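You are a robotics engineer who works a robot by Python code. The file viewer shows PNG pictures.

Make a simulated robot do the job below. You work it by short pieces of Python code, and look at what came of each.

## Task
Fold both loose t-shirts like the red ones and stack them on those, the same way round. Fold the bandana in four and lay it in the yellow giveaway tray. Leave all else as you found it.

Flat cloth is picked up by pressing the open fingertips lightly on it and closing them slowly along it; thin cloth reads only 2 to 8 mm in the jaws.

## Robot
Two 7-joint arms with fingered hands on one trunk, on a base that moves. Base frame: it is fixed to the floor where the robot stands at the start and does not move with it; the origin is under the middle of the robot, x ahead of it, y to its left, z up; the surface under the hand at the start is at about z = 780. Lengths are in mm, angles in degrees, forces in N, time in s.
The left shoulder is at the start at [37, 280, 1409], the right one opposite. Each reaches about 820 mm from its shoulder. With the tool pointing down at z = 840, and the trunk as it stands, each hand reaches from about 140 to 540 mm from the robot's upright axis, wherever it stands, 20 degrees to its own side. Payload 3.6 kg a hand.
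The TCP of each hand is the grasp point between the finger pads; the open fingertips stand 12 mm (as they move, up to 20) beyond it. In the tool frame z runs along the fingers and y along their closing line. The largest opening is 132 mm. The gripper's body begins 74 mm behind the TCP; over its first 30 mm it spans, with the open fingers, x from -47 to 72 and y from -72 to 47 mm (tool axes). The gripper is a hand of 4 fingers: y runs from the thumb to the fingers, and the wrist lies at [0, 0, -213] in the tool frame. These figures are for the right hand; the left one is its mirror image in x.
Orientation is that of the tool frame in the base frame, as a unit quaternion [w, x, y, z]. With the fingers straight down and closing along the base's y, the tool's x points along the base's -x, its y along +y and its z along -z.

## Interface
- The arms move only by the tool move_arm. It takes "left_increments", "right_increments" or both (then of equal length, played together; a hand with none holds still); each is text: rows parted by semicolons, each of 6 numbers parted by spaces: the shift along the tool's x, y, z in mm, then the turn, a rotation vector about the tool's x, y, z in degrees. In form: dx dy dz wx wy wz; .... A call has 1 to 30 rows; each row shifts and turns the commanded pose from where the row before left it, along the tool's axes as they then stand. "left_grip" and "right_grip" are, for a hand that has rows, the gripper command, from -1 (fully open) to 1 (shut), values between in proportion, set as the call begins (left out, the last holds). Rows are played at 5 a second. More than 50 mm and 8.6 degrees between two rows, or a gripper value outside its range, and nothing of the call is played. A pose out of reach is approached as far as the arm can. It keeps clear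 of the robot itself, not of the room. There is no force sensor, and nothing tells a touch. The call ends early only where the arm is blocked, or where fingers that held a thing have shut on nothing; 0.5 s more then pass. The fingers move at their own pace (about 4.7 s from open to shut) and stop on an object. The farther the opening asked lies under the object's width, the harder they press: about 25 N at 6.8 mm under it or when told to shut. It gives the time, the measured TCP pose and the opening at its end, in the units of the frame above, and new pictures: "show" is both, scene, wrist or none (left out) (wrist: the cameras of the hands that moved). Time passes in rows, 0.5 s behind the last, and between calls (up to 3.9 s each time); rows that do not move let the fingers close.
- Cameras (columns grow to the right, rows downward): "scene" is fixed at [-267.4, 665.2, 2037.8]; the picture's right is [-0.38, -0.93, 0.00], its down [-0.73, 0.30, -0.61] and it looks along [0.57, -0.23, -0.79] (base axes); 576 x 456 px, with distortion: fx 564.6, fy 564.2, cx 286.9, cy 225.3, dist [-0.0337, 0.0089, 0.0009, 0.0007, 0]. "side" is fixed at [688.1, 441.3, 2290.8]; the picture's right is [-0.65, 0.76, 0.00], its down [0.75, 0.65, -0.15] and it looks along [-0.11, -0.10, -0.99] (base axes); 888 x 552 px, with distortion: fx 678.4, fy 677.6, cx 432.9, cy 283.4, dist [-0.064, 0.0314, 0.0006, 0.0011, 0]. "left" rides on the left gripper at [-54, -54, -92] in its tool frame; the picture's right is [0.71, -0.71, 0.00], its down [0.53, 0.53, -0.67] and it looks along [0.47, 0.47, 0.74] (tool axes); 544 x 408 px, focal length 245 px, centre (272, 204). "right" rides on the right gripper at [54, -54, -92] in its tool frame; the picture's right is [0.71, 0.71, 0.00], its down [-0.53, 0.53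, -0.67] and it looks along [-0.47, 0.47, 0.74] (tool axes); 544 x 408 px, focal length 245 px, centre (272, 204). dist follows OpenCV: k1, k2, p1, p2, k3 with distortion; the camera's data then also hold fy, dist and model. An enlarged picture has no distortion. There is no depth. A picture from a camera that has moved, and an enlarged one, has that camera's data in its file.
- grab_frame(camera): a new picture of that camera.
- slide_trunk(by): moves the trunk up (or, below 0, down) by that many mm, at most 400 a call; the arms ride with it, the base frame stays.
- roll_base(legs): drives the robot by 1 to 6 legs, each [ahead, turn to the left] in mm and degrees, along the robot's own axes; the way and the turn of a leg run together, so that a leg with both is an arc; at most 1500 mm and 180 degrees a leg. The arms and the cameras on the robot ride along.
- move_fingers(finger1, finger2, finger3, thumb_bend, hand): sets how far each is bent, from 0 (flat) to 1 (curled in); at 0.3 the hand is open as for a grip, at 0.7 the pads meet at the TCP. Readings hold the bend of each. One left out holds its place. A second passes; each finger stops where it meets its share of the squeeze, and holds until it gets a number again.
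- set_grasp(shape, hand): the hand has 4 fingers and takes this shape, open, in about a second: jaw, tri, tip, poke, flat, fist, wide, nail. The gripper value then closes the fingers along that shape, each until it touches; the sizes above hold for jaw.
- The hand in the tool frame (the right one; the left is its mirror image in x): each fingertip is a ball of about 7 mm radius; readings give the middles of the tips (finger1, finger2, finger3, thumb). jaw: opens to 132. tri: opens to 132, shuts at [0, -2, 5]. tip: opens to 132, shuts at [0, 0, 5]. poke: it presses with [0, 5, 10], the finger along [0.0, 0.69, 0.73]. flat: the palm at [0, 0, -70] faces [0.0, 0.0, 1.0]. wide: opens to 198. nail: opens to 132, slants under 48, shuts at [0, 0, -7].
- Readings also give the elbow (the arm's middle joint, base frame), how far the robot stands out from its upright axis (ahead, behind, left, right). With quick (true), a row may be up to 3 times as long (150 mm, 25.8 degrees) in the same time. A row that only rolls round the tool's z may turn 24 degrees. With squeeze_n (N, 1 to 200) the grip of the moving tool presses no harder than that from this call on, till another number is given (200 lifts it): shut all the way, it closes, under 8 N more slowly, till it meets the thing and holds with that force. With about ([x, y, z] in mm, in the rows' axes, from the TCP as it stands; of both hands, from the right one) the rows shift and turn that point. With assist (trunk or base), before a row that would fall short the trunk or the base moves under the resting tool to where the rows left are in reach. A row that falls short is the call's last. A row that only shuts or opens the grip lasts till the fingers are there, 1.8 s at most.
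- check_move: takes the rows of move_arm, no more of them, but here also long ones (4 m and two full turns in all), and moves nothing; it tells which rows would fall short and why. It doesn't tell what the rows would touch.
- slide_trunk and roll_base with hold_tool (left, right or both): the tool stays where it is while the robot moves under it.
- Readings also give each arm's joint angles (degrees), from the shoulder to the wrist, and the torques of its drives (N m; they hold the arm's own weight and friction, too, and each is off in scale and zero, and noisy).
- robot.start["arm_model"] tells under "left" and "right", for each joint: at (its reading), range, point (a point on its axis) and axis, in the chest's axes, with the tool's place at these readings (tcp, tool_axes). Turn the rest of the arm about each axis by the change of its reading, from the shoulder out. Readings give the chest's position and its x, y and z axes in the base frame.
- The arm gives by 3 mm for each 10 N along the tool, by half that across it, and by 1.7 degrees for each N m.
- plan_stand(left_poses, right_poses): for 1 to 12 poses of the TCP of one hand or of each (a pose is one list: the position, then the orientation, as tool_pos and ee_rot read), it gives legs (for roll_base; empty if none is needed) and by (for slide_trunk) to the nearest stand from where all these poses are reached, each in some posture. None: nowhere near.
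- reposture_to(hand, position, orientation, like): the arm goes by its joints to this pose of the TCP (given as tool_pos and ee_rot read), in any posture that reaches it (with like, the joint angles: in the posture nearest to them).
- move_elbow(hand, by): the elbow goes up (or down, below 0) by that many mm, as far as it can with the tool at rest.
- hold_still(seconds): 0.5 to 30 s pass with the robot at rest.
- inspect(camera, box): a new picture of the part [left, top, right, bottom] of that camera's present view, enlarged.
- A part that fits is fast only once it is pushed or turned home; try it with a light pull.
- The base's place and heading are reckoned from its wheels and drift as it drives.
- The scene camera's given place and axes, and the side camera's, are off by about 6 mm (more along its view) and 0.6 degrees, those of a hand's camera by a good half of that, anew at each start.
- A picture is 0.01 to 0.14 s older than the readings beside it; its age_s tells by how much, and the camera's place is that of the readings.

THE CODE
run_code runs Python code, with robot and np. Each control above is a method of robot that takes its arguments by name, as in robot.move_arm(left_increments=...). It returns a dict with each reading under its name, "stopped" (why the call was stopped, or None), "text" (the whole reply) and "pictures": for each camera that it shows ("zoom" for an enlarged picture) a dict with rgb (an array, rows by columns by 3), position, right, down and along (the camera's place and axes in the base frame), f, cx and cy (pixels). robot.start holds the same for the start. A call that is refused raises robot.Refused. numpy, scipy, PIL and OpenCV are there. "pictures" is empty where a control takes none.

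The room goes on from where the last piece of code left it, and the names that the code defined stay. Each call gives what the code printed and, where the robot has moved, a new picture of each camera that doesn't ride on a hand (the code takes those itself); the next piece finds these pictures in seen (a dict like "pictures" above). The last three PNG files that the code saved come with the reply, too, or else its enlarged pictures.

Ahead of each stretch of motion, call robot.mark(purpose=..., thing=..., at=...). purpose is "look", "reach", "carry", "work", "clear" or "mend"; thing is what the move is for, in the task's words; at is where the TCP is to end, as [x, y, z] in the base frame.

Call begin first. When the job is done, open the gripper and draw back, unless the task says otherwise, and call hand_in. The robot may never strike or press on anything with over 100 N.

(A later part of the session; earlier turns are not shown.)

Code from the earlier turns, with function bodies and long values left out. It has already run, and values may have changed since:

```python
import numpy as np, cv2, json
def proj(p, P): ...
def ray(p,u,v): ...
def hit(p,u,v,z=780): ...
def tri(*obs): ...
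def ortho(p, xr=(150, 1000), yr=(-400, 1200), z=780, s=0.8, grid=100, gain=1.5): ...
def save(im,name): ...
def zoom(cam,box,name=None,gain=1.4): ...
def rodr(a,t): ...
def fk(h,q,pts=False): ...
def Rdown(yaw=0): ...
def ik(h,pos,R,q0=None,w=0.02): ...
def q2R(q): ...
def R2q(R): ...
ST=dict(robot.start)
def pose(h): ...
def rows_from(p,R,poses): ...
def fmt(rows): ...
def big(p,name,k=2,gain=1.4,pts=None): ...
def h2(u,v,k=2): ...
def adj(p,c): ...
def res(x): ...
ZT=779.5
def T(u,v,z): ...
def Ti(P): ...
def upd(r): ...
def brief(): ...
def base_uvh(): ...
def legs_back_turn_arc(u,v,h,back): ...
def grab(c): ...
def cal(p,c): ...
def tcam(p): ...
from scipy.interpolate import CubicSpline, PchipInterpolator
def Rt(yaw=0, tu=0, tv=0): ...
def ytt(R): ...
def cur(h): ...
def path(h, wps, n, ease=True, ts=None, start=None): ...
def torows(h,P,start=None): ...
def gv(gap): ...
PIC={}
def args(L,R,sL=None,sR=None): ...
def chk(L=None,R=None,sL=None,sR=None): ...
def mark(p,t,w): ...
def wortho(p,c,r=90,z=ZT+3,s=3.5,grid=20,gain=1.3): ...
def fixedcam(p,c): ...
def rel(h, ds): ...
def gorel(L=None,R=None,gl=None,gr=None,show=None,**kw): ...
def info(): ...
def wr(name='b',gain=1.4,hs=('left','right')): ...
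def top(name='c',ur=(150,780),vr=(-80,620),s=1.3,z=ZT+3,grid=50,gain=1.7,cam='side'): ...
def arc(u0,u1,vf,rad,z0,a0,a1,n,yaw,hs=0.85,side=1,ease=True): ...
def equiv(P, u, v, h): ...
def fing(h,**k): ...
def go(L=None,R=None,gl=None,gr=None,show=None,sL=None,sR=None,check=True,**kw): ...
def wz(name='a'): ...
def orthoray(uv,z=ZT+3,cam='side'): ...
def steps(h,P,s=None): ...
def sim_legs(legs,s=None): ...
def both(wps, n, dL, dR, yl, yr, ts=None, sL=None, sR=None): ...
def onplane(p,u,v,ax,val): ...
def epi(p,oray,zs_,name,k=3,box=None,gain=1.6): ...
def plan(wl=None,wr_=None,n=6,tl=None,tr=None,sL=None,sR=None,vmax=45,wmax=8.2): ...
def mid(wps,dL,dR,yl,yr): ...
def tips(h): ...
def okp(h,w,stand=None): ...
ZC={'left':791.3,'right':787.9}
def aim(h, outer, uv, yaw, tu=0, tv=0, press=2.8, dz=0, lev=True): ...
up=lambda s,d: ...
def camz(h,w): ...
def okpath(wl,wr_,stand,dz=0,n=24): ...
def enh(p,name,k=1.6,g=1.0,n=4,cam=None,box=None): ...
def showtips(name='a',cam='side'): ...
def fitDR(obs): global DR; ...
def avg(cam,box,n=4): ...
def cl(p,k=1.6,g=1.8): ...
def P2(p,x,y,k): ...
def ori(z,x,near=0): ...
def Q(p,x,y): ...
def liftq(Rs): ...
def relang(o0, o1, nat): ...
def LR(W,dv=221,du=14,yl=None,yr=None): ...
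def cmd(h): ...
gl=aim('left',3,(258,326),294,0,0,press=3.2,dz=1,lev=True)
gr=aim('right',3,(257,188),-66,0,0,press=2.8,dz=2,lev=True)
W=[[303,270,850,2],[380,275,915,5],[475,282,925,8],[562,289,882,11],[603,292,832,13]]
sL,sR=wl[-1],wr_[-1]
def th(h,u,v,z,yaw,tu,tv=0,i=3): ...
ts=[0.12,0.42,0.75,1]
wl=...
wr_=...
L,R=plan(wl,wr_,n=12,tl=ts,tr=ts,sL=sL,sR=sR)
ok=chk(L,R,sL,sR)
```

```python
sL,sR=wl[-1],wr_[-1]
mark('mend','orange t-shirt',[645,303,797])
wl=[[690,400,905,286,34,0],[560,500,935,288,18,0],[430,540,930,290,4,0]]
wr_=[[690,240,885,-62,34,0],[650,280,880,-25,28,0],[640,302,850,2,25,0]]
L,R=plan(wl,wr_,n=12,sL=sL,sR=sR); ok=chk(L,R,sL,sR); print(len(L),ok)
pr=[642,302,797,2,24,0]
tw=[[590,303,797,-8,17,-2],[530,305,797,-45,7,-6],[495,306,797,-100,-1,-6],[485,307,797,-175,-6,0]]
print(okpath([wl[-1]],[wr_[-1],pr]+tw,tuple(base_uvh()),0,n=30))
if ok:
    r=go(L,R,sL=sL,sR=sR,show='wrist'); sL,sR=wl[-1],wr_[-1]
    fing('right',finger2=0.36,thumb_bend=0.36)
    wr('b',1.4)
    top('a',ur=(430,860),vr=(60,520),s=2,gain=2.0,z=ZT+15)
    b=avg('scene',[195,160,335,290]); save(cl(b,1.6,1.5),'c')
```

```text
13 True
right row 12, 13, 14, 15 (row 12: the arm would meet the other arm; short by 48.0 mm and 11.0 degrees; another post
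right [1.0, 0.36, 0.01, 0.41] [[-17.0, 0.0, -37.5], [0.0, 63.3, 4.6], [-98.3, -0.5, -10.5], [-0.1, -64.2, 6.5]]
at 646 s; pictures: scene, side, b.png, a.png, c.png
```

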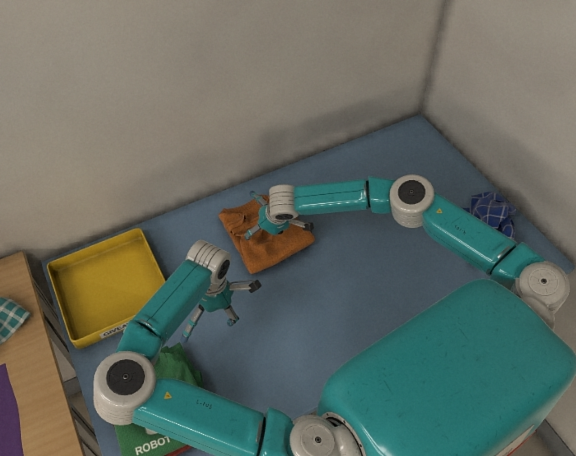

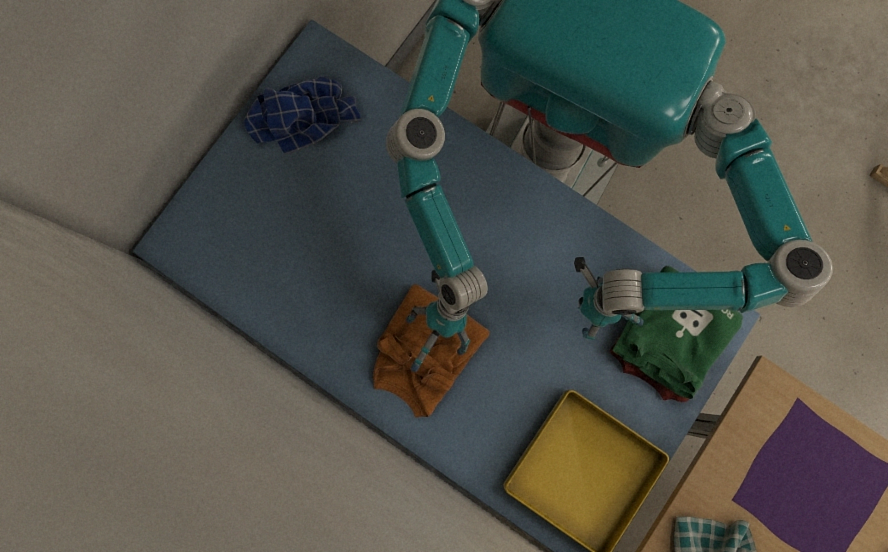

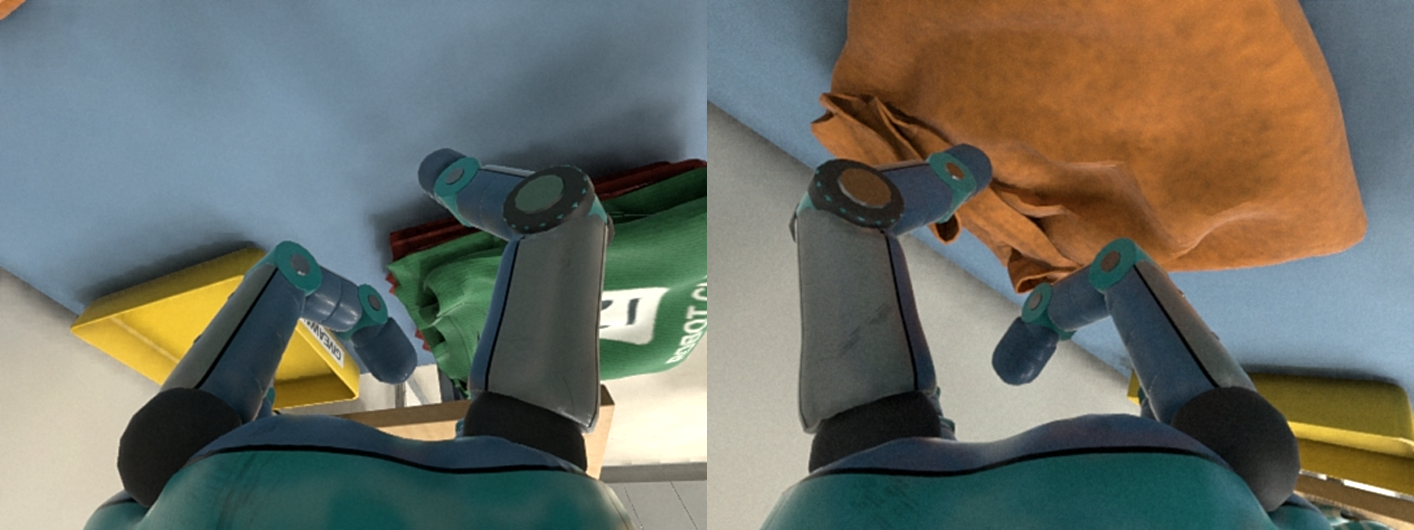

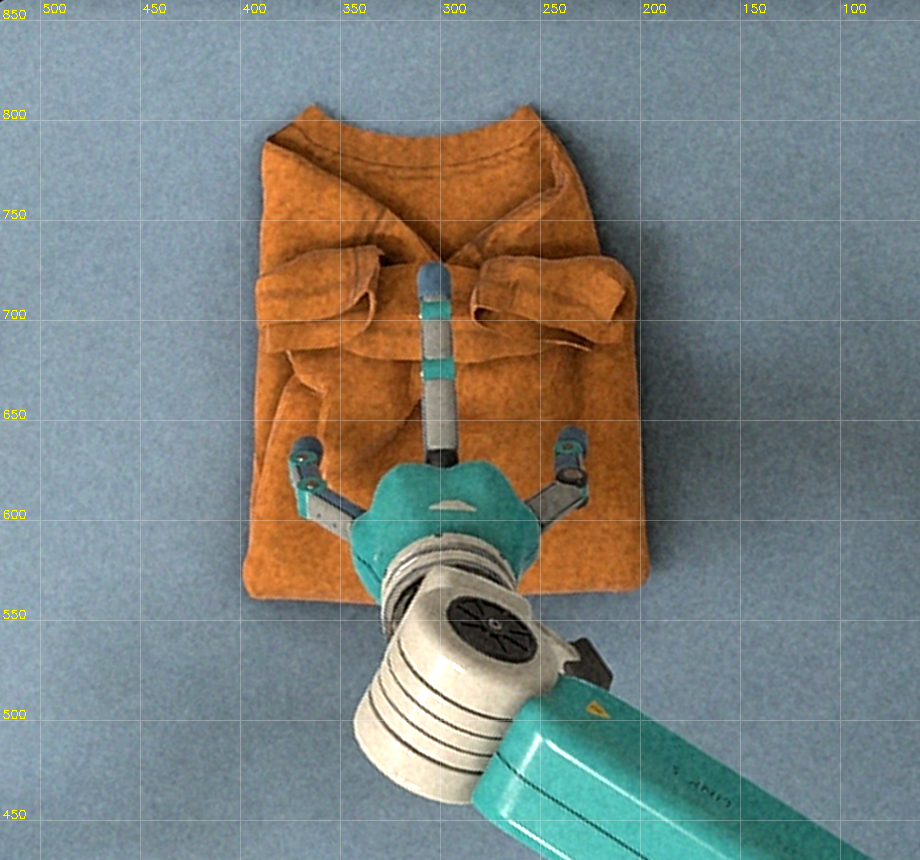

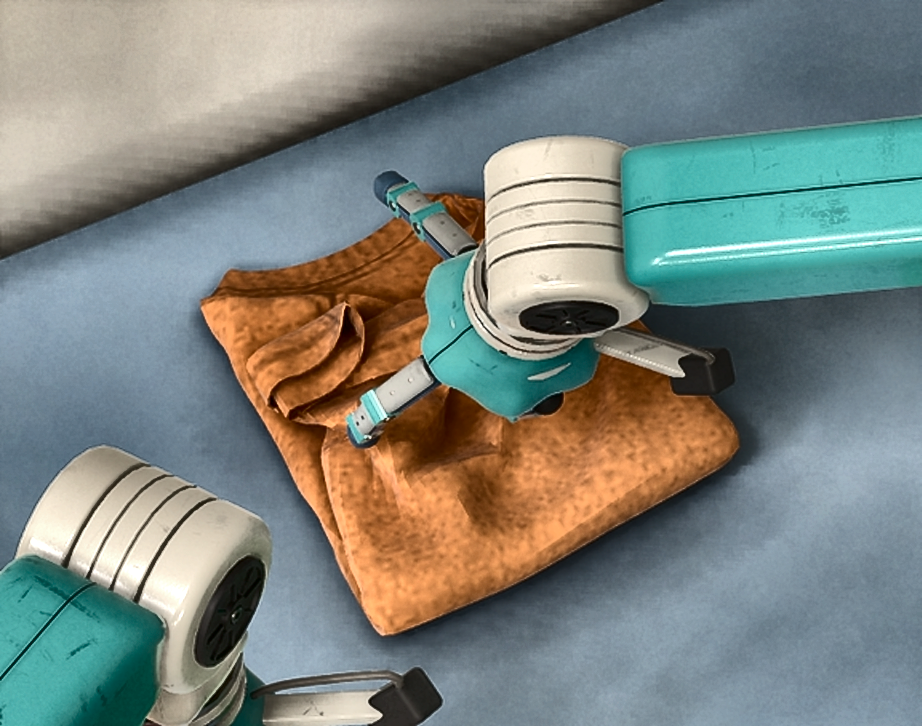

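```python
r=upd(robot.check_move(right_increments='0 0 0 0 0 0'))
pr=[642,301,797,2,24,0]
tw=[[590,302,797.2,-8,17,-3],[530,304,797.5,-45,7,-7],[495,306,797.5,-105,-2,-6],[485,307,797.5,-175,-6,-0.5]]
_,R0=plan(None,[up(pr,18),pr],n=5,sR=sR)
_,R1=plan(None,tw,n=24,sR=pr); print(len(R1),steps('right',R1,pr))
t=robot.check_move(**args(None,np.vstack([R0[-1:],R1[1::2],R1[-1:]]),None,sR))['text']; print(t[:400])
if 'fall short' not in t:
    mark('mend','orange t-shirt',pr[:3])
    r=go(None,R0,sR=sR); print(cur('right').round(1),tips('right').round(1),ST['right_bend'])
```

```text
30 (np.float64(16.4), np.float64(7.9))
every row is in reach
right fingertips at the last pose, as now bent (base frame): [[441.0, 349.0, 837.0], [464.0, 289.0, 791.0], [359.0, 334.0, 818.0], [442.0, 414.0, 790.0]]
[642.6 300.4 799.    1.9  24.   -0.3] [[642.8 301.2 840.2]
 [642.6 363.7 793.6]
 [728.1 303.4 848.6]
 [647.2 236.3 794.3]] [1.0, 0.36, 0.01, 0.38]
at 647 s; pictures: scene, side
```

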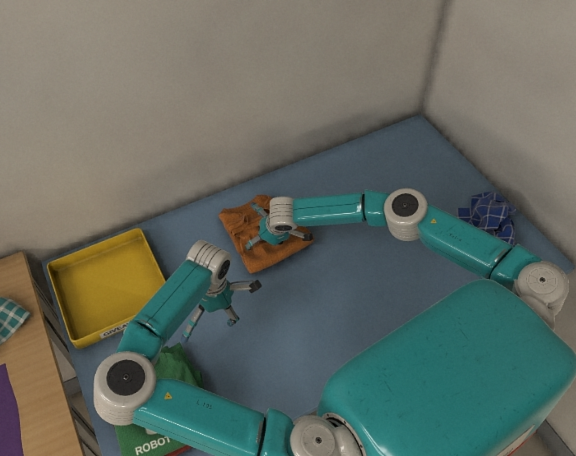

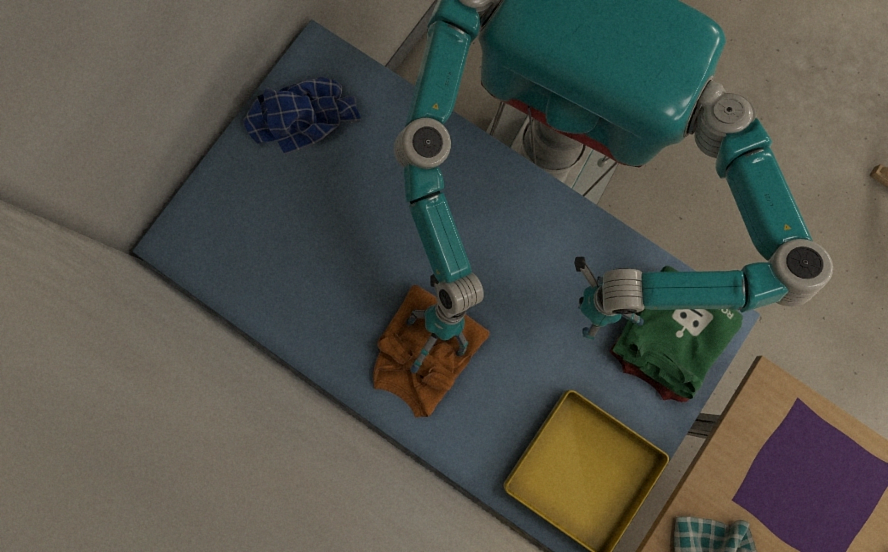

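```python
n=30; s=np.arange(1,n+1)/n; e=0.55*s+0.45*(0.5-0.5*np.cos(np.pi*s))
f=lambda xs,ys:PchipInterpolator(xs,ys)(e)
U=f([0,.18,.4,.7,1],[642,585,520,490,485]); V=f([0,1],[301,307]); Y=f([0,.18,.4,1],[2,-14,-53,-175]); TH_=f([0,.18,.4,1],[24,15,7,6])
R1=np.c_[U,V,797+0.6*np.minimum(1,e/.4),Y,TH_*np.cos(np.radians(Y-2*(1-e))),TH_*np.sin(np.radians(Y-2*(1-e)))]
print(steps('right',R1,pr),chk(None,R1,None,pr))
mark('work','orange t-shirt',[485,307,797.6])
r=go(None,R1,sR=pr,show='wrist'); sR=list(R1[-1])
print(cur('right').round(1),tips('right').round(1))
top('a',ur=(230,700),vr=(60,520),s=2,gain=2.0,z=ZT+15)
b=avg('scene',[240,210,380,340]); save(cl(b,1.6,1.5),'c')
```

```text
(np.float64(12.8), np.float64(8.1)) True
[ 485.7  307.3  798.5 -174.9   -6.2   -1. ] [[472.9 306.4 837.6]
 [491.  243.1 795.7]
 [389.5 299.3 819.7]
 [479.5 369.8 793. ]]
at 654 s; pictures: scene, side, a.png, c.png
```

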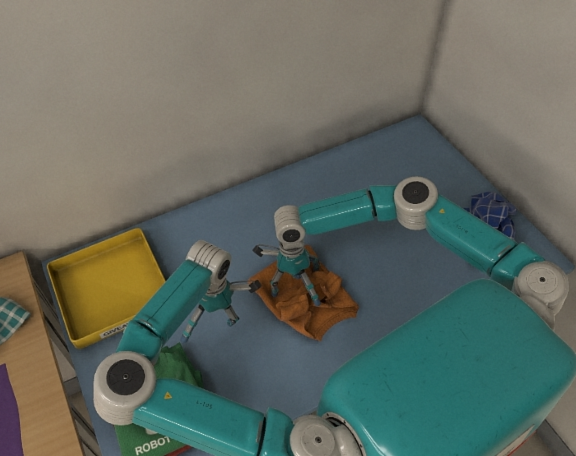

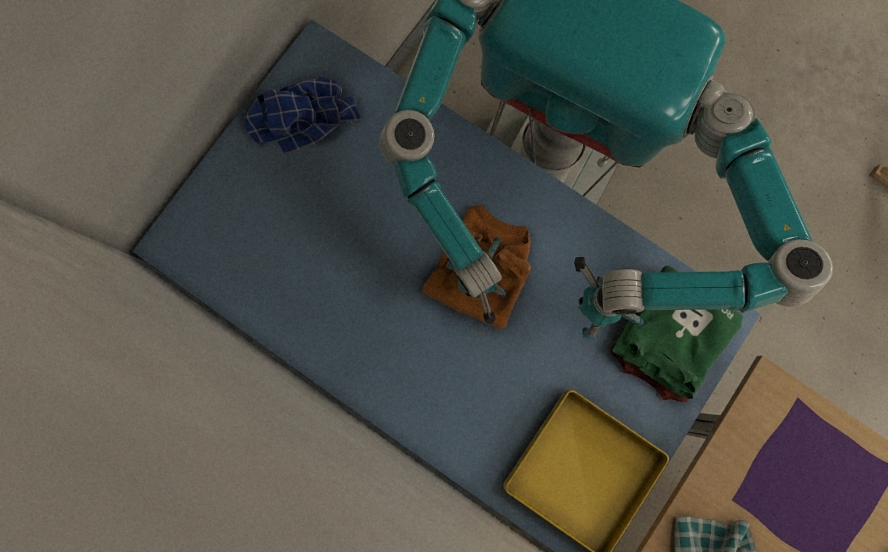

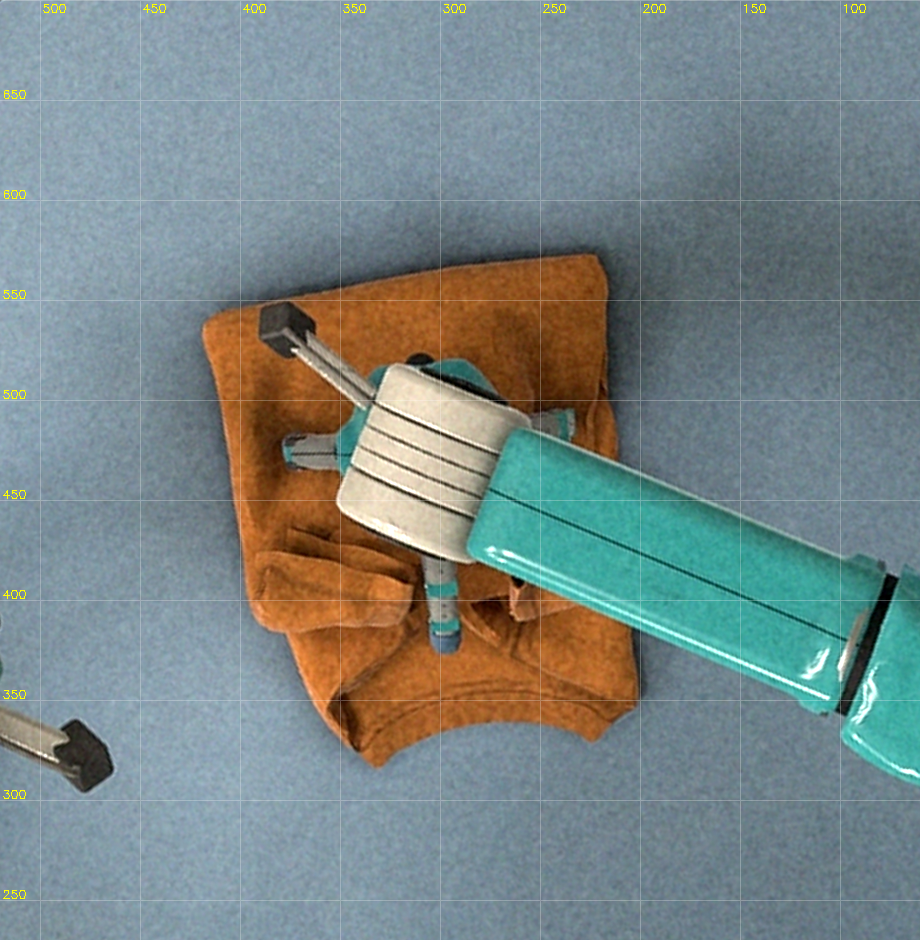

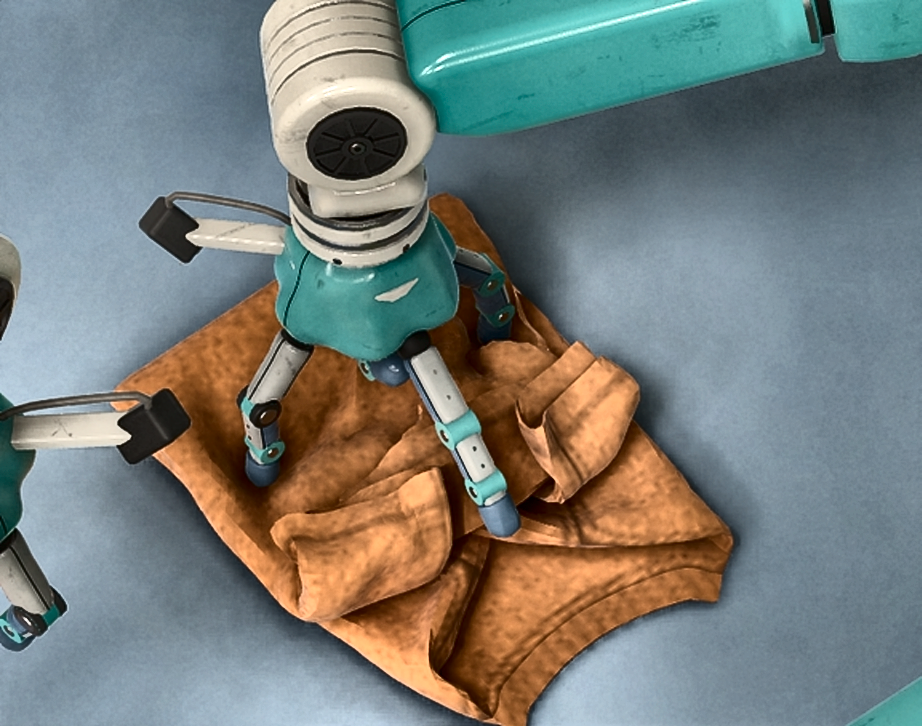

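```python
mark('reach','orange t-shirt',[420,290,880])
wr_=[[485,307,840,-175,-4,0],[455,265,880,-125,0,0],[432,226,885,-70,0,0]]
wl=[[425,500,925,290,3,0],[415,430,905,290,0,0],[410,364,890,290,0,0]]
L,R=plan(wl,wr_,n=14,sR=sR,tl=[.4,.75,1],tr=[.12,.55,1]); ok=chk(L,R,None,sR); print(len(L),ok,steps('right',R,sR))
if ok:
    r=go(L,R,sR=sR,show='wrist'); sL,sR=wl[-1],wr_[-1]
    fing('right',finger2=0.5,thumb_bend=0.5)
    for c in('left','right'): PIC[c]=grab(c)
    wr('b',1.4)
    a=avg('side',[420,200,540,335]); save(cl(a,1.3,2.0),'a')
    b=avg('scene',[245,235,375,350]); save(cl(b,1.7,1.5),'c')
```

```text
25 True (np.float64(11.1), np.float64(8.0))
right [1.0, 0.5, 0.01, 0.5] [[-17.0, 0.0, -37.5], [0.2, 39.8, 4.9], [-98.3, -0.5, -10.5], [-0.3, -40.3, 5.1]]
at 660 s; pictures: scene, side, b.png, a.png, c.png
```

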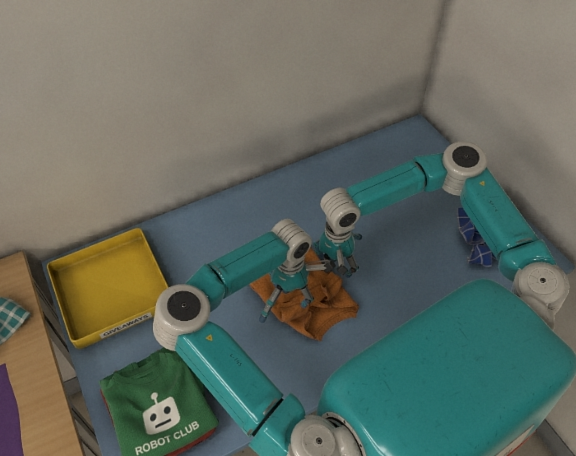

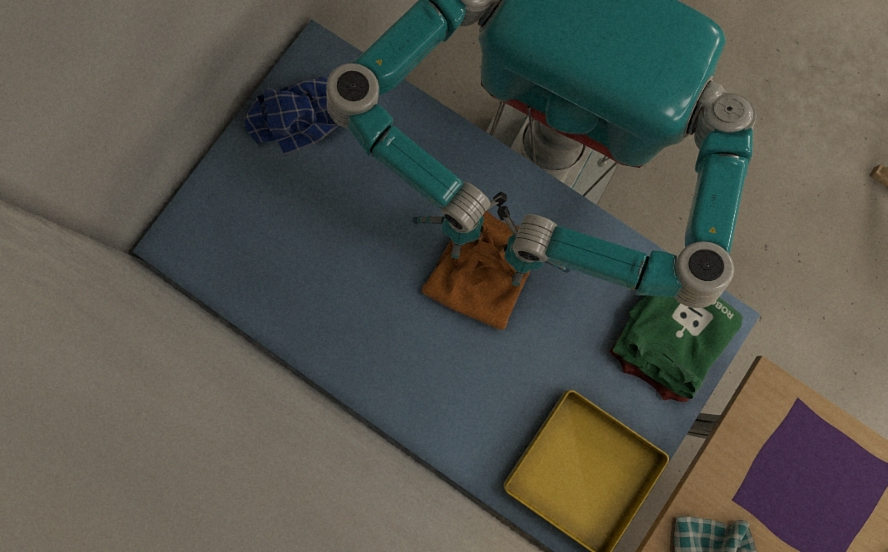

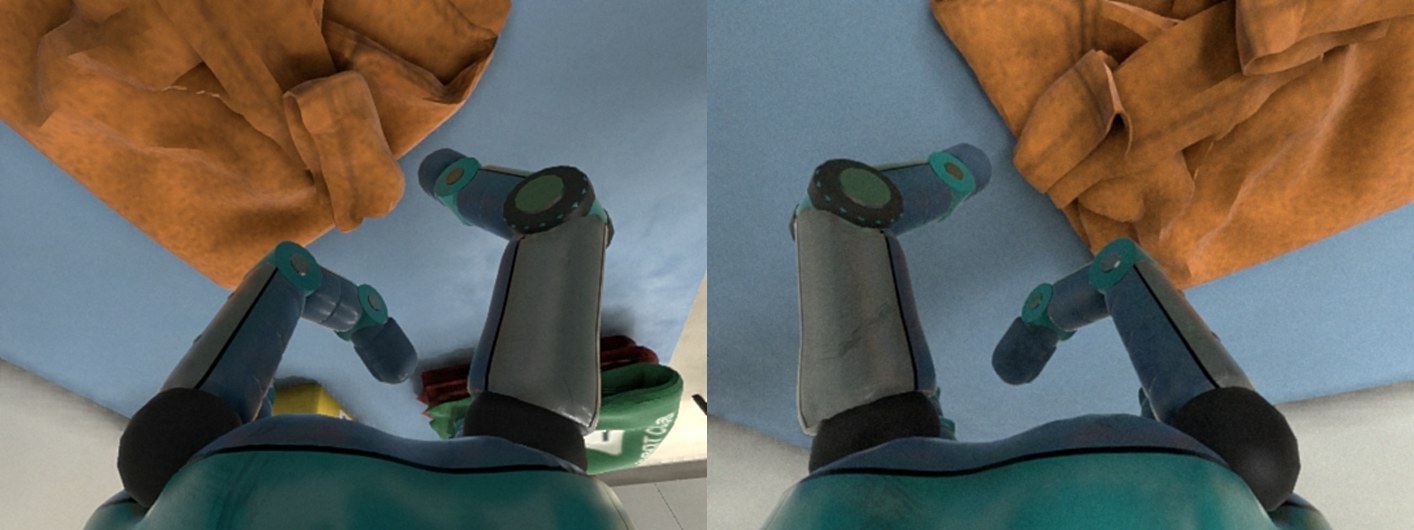

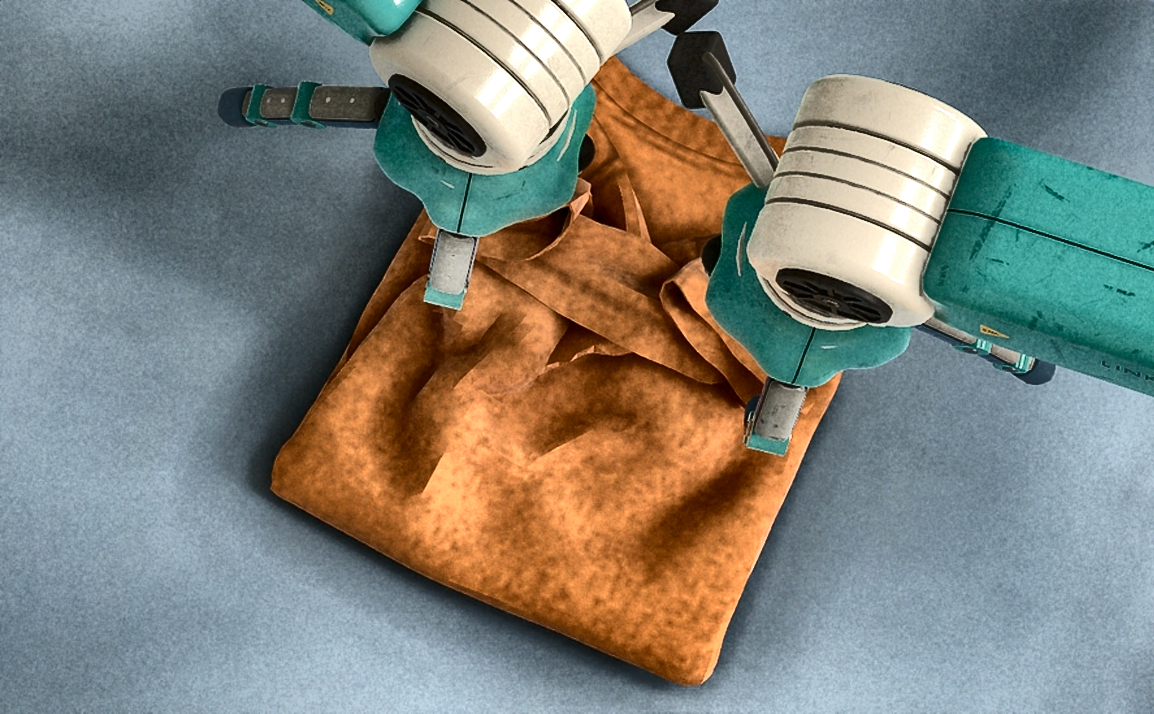

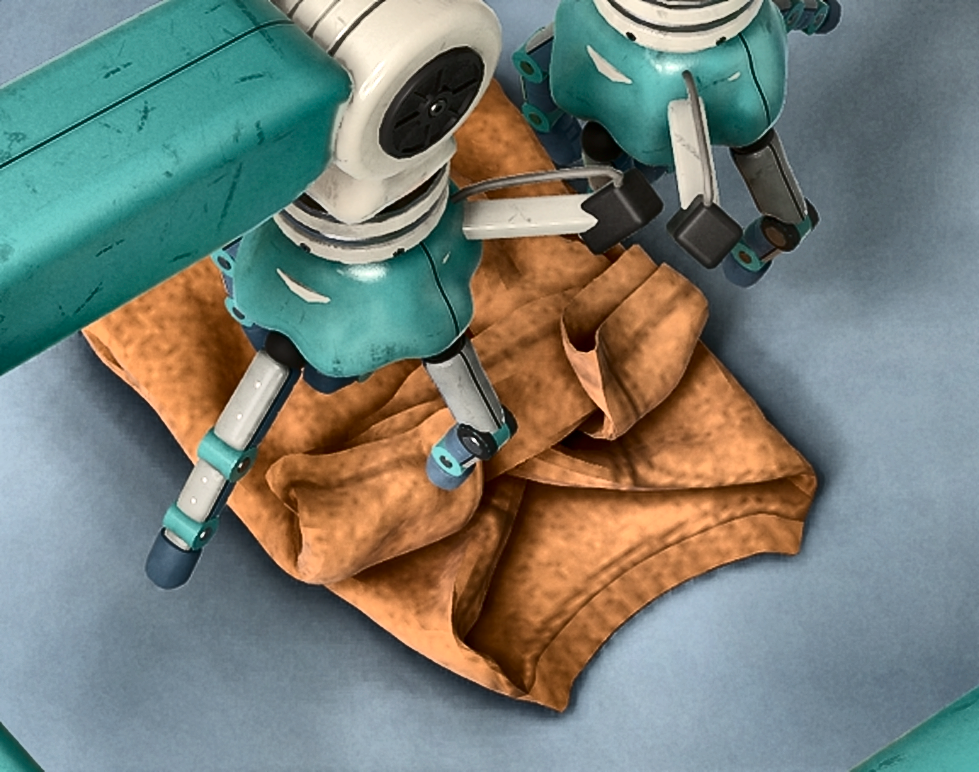

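```python
pl=tcam(PIC['left']); pr_=tcam(PIC['right'])
Lw=lambda x,y:P2(pl,x,y,1.3); Rw=lambda x,y:P2(pr_,x-707,y,1.3); Sd=lambda x,y:P2(a,x,y,1.3); Sc=lambda x,y:P2(b,x,y,1.7)
for nm,o in (('Lflap inner',[Lw(283,95),Rw(1245,73),Sd(662,287)]),('Rflap inner',[Rw(1118,113),Sc(582,350)]),('Lflap outer',[Lw(343,232),Sc(272,470)]),('Rflap outer',[Rw(1043,192),Sc(665,264)]),('Rflap low',[Rw(1062,207),Sc(637,246)]),('pleat',[Lw(160,88),Sd(548,365),Rw(1185,152)]),('R apex',[Rw(1098,50),Sc(610,438)]),('R shoulder',[Rw(935,8),Sc(812,472)]),('lip x pleat',[Lw(203,63),Sd(573,322),Rw(1180,150)]),('far L corner',[Lw(236,290),Sd(700,683)]),('far R corner',[Rw(1180,290),Sd(273,480)])):
    X,e=tri(*o); print(nm,X.round(0),np.round(e,1))
save(np.hstack([cl(avg('left',[100,10,400,235]),1.3,1.4),cl(avg('right',[170,0,470,225]),1.3,1.5)]),'a')
```

```text
Lflap inner [418. 313. 835.] [1.8 1.4 0.7]
Rflap inner [416. 264. 825.] [2.4 2.4]
Lflap outer [428. 392. 828.] [1.8 1.8]
Rflap outer [444. 211. 807.] [1.7 1.7]
Rflap low [462. 213. 797.] [0.6 0.6]
pleat [466. 291. 810.] [11.4  0.9 12.1]
R apex [393. 265. 797.] [1.2 1.2]
R shoulder [347. 205. 794.] [0.8 0.8]
lip x pleat [448. 289. 817.] [2.7 1.3 3. ]
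far L corner [541. 419. 807.] [2.3 2.3]
far R corner [569. 245. 803.] [22. 22.]
at 660 s; pictures: a.png
```

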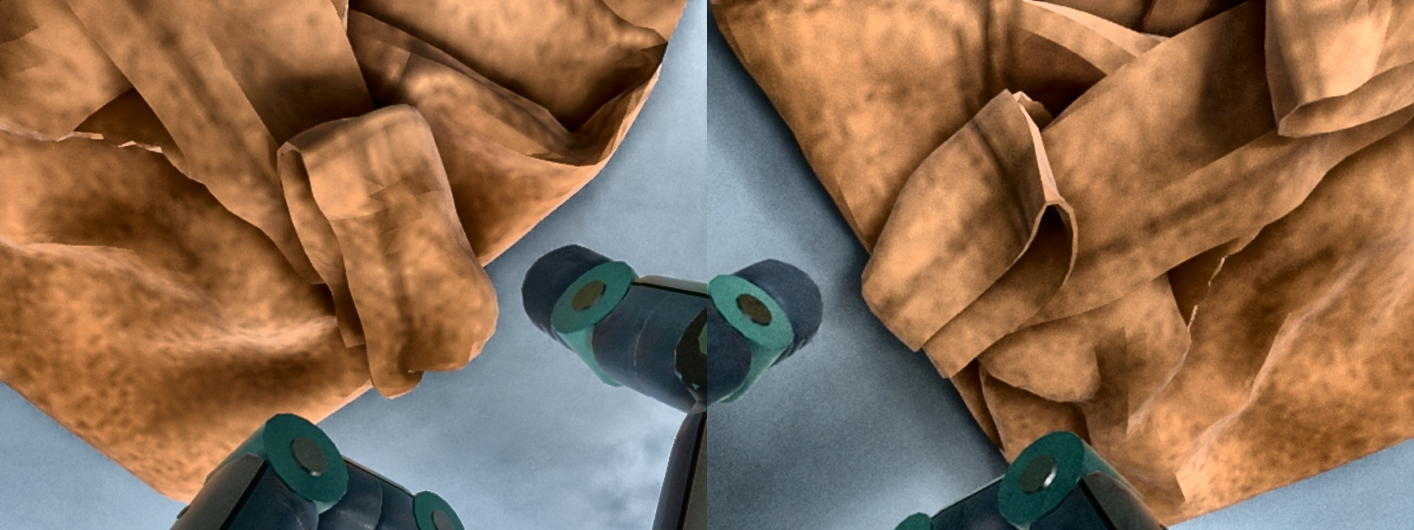

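```python
mark('mend','orange t-shirt',[300,280,820])
fing('left',thumb_bend=0.42); fing('right',thumb_bend=0.42)
f2=lambda h,u,v,z,yaw:th(h,u,v,z,yaw,-12,-4,i=1)
PL=[(458,374,845),(456,373,819),(431,369,820),(405,365,832),(375,360,831),(347,355,818),(325,351,815),(320,351,860)]
PR=[(472,232,836),(470,231,808),(445,228,809),(420,224,822),(390,220,822),(360,215,810),(338,212,807),(333,212,855)]
wl=[f2('left',*p,290) for p in PL]; wr_=[f2('right',*p,-70) for p in PR]
print(np.round(wl[1]),np.round(wr_[1]))
ts=[.17,.3,.41,.52,.63,.74,.84,1]
L,R=plan(wl,wr_,n=20,tl=ts,tr=ts,sL=sL,sR=sR); ok=chk(L,R,sL,sR); print(len(L),ok)
if ok:
    r=go(L,R,sL=sL,sR=sR,show='wrist'); sL,sR=wl[-1],wr_[-1]
    wr('b',1.4)
    top('a',ur=(200,650),vr=(60,520),s=2,gain=2.0,z=ZT+15)
    b=avg('scene',[245,235,385,365]); save(cl(b,1.7,1.5),'c')
```

```text
left [1.0, 0.5, 0.01, 0.44] [[17.6, -0.7, -38.9], [0.7, 39.6, 4.7], [97.5, 0.2, -11.7], [-0.3, -51.7, 4.3]]
right [1.0, 0.5, 0.01, 0.43] [[-17.0, 0.0, -37.5], [0.2, 39.8, 4.9], [-98.3, -0.5, -10.5], [-0.2, -52.0, 5.7]]
[421. 359. 832. 290. -12.  -4.] [435. 218. 821. -70. -12.  -4.]
20 True
at 667 s; pictures: scene, side, b.png, a.png, c.png
```

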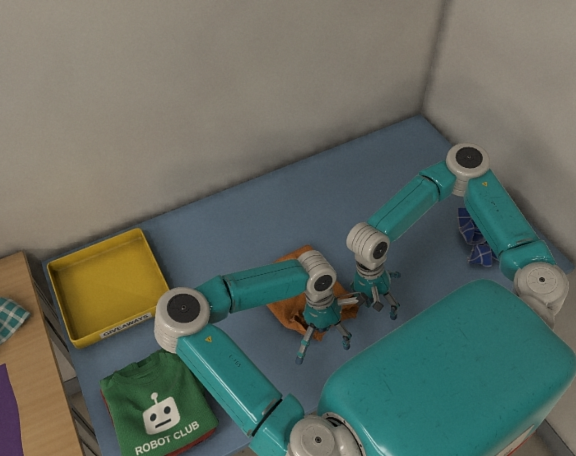

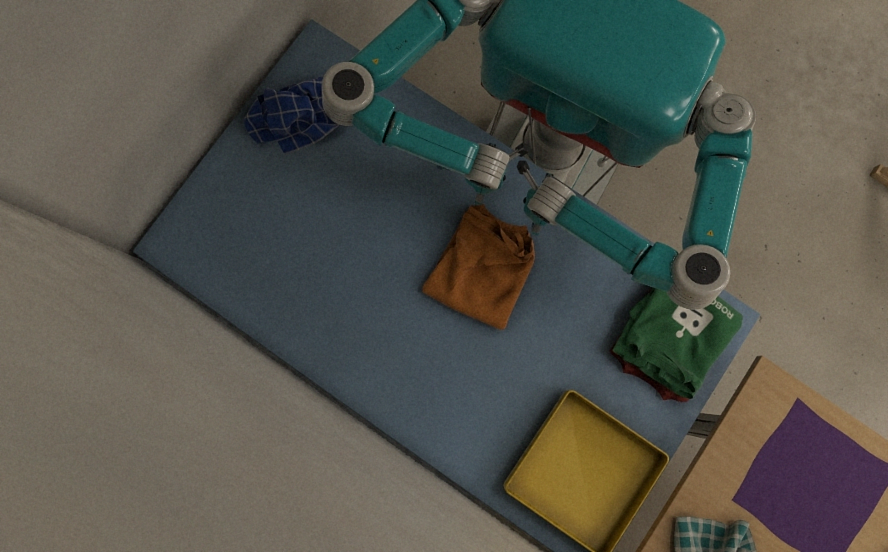

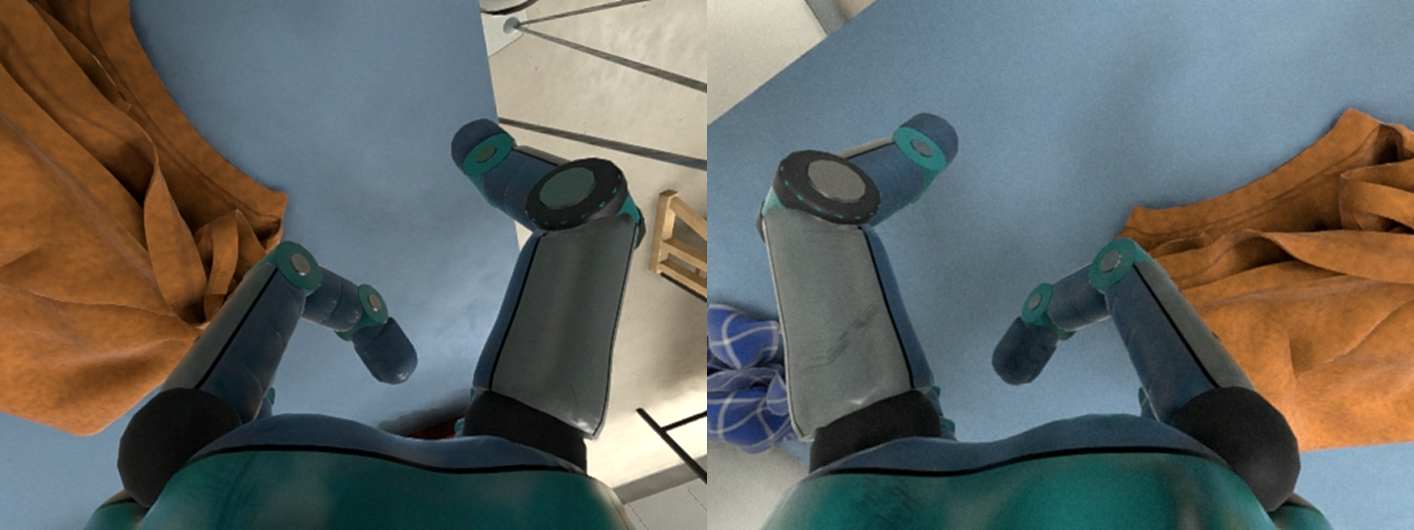

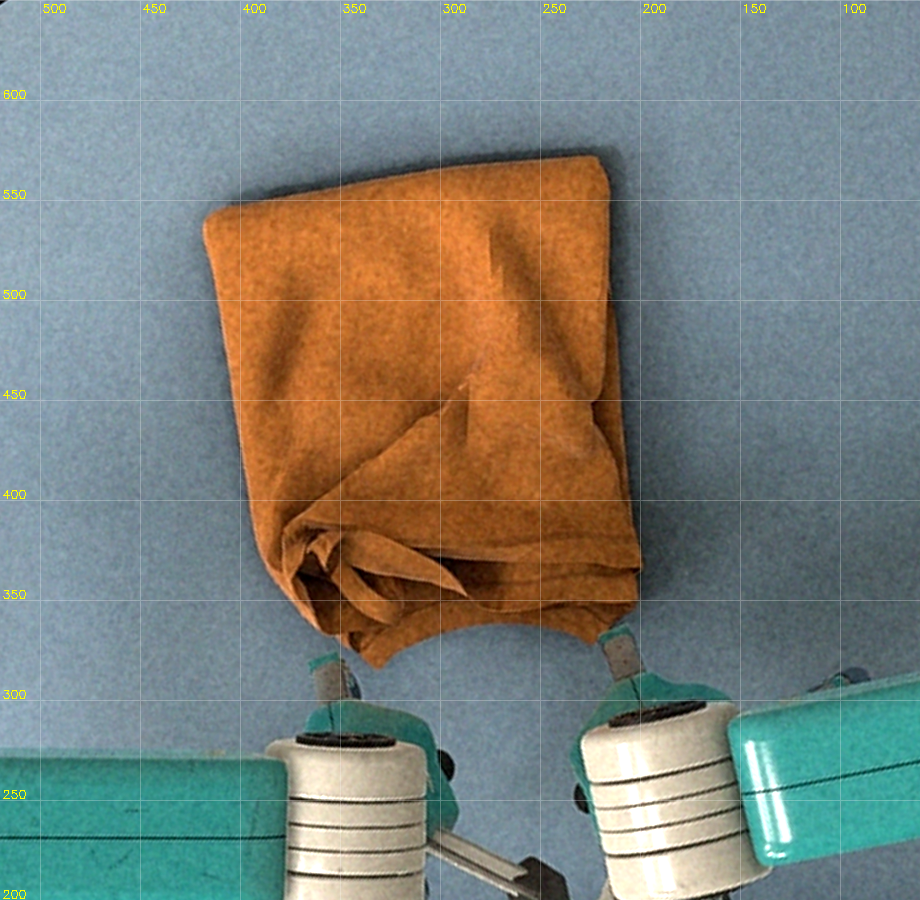

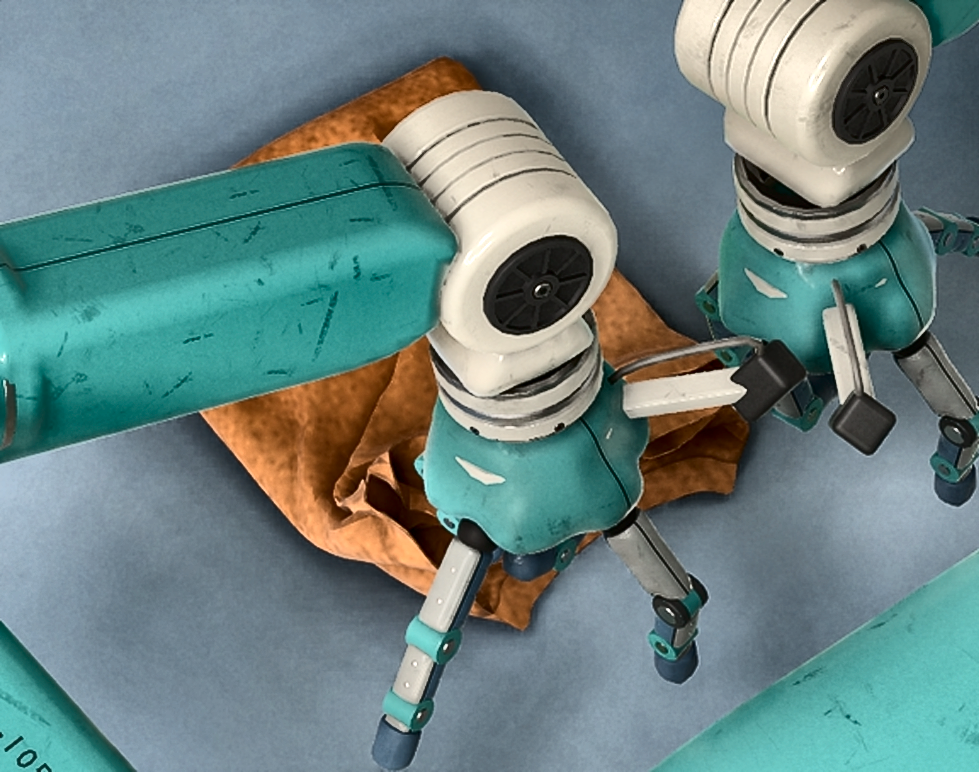

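```python
a=avg('side',[465,200,545,275]); save(cl(a,1.3,2.0),'a')
pl=avg('left',[0,60,240,300]); save(cl(pl,1.8,1.5),'b')
b=avg('scene',[275,290,335,345]); save(cl(b,1.5,1.5),'c')
```

```text
at 667 s; pictures: a.png, b.png, c.png
```

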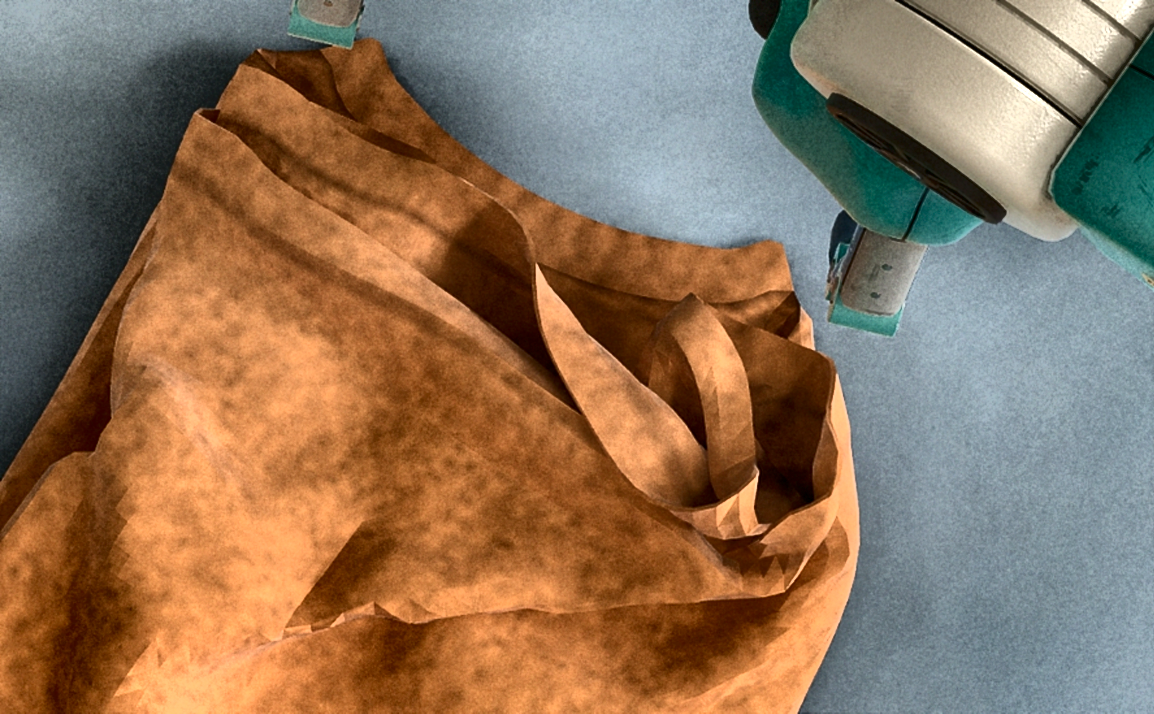

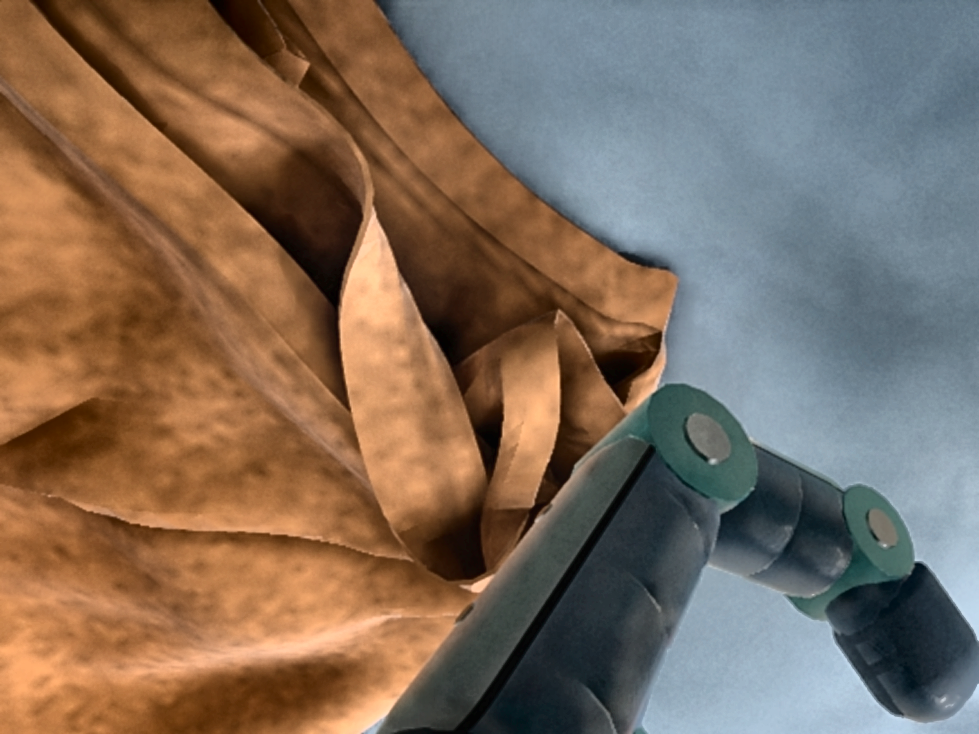

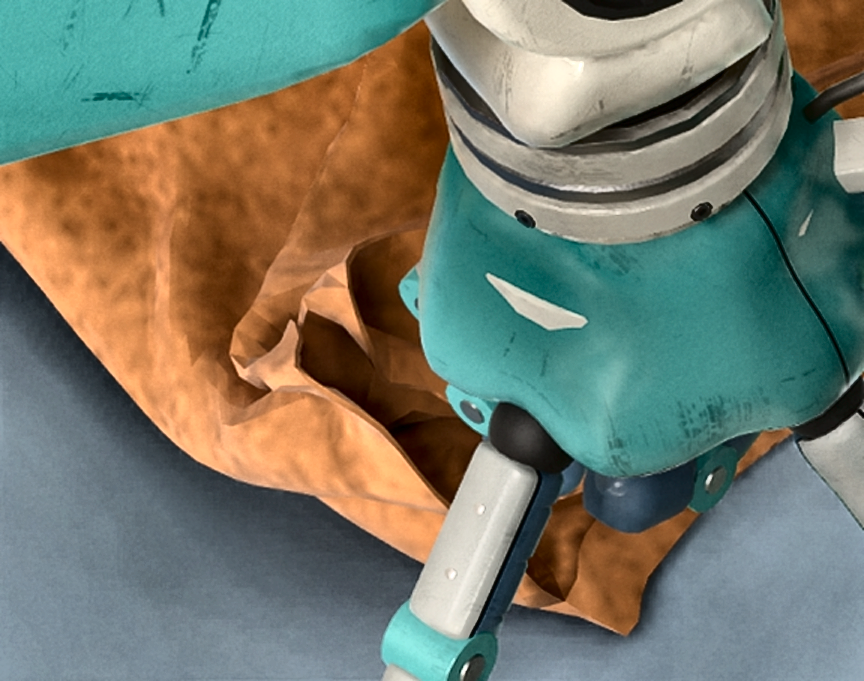

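```python
mark('mend','orange t-shirt',[369,354,850])
PL=[(370,358,872),(413,363,852),(409,361,826),(386,356,825),(360,350,817),(336,344,813),(340,345,852)]
wl=[f2('left',*p,290) for p in PL]+[[362,360,856,290,0,0]]
wr_=[[330,195,880,-68,-6,-2],[345,190,880,-68,0,0],[378,220,852,-68,0,0]]
ts=[.1,.22,.33,.43,.53,.63,.78,1]
L,R=plan(wl,wr_,n=20,tl=ts,tr=[.3,.7,1],sL=sL,sR=sR); ok=chk(L,R,sL,sR); print(len(L),ok)
if ok:
    r=go(L,R,sL=sL,sR=sR,show='wrist'); sL,sR=wl[-1],wr_[-1]
    fing('left',finger2=0.53,thumb_bend=0.53); fing('right',finger2=0.53,thumb_bend=0.53)
    for c in('left','right'): PIC[c]=grab(c)
    wr('b',1.4)
    a=wortho(PIC['left'],(365,335),r=75,z=ZT+12,s=4); b=wortho(PIC['right'],(375,235),r=75,z=ZT+12,s=4)
    save(np.hstack([a[:600],b[:600]]),'c')
    top('a',ur=(200,650),vr=(60,520),s=2,gain=2.0,z=ZT+15)
```

```text
20 True
left [1.0, 0.53, 0.01, 0.53] [[17.6, -0.7, -38.9], [-0.2, 35.5, 5.0], [97.5, 0.2, -11.7], [0.2, -35.2, 4.6]]
right [1.0, 0.53, 0.01, 0.53] [[-17.0, 0.0, -37.5], [-0.9, 35.1, 4.7], [-98.3, -0.5, -10.5], [-0.3, -35.3, 5.0]]
at 674 s; pictures: scene, side, b.png, c.png, a.png
```

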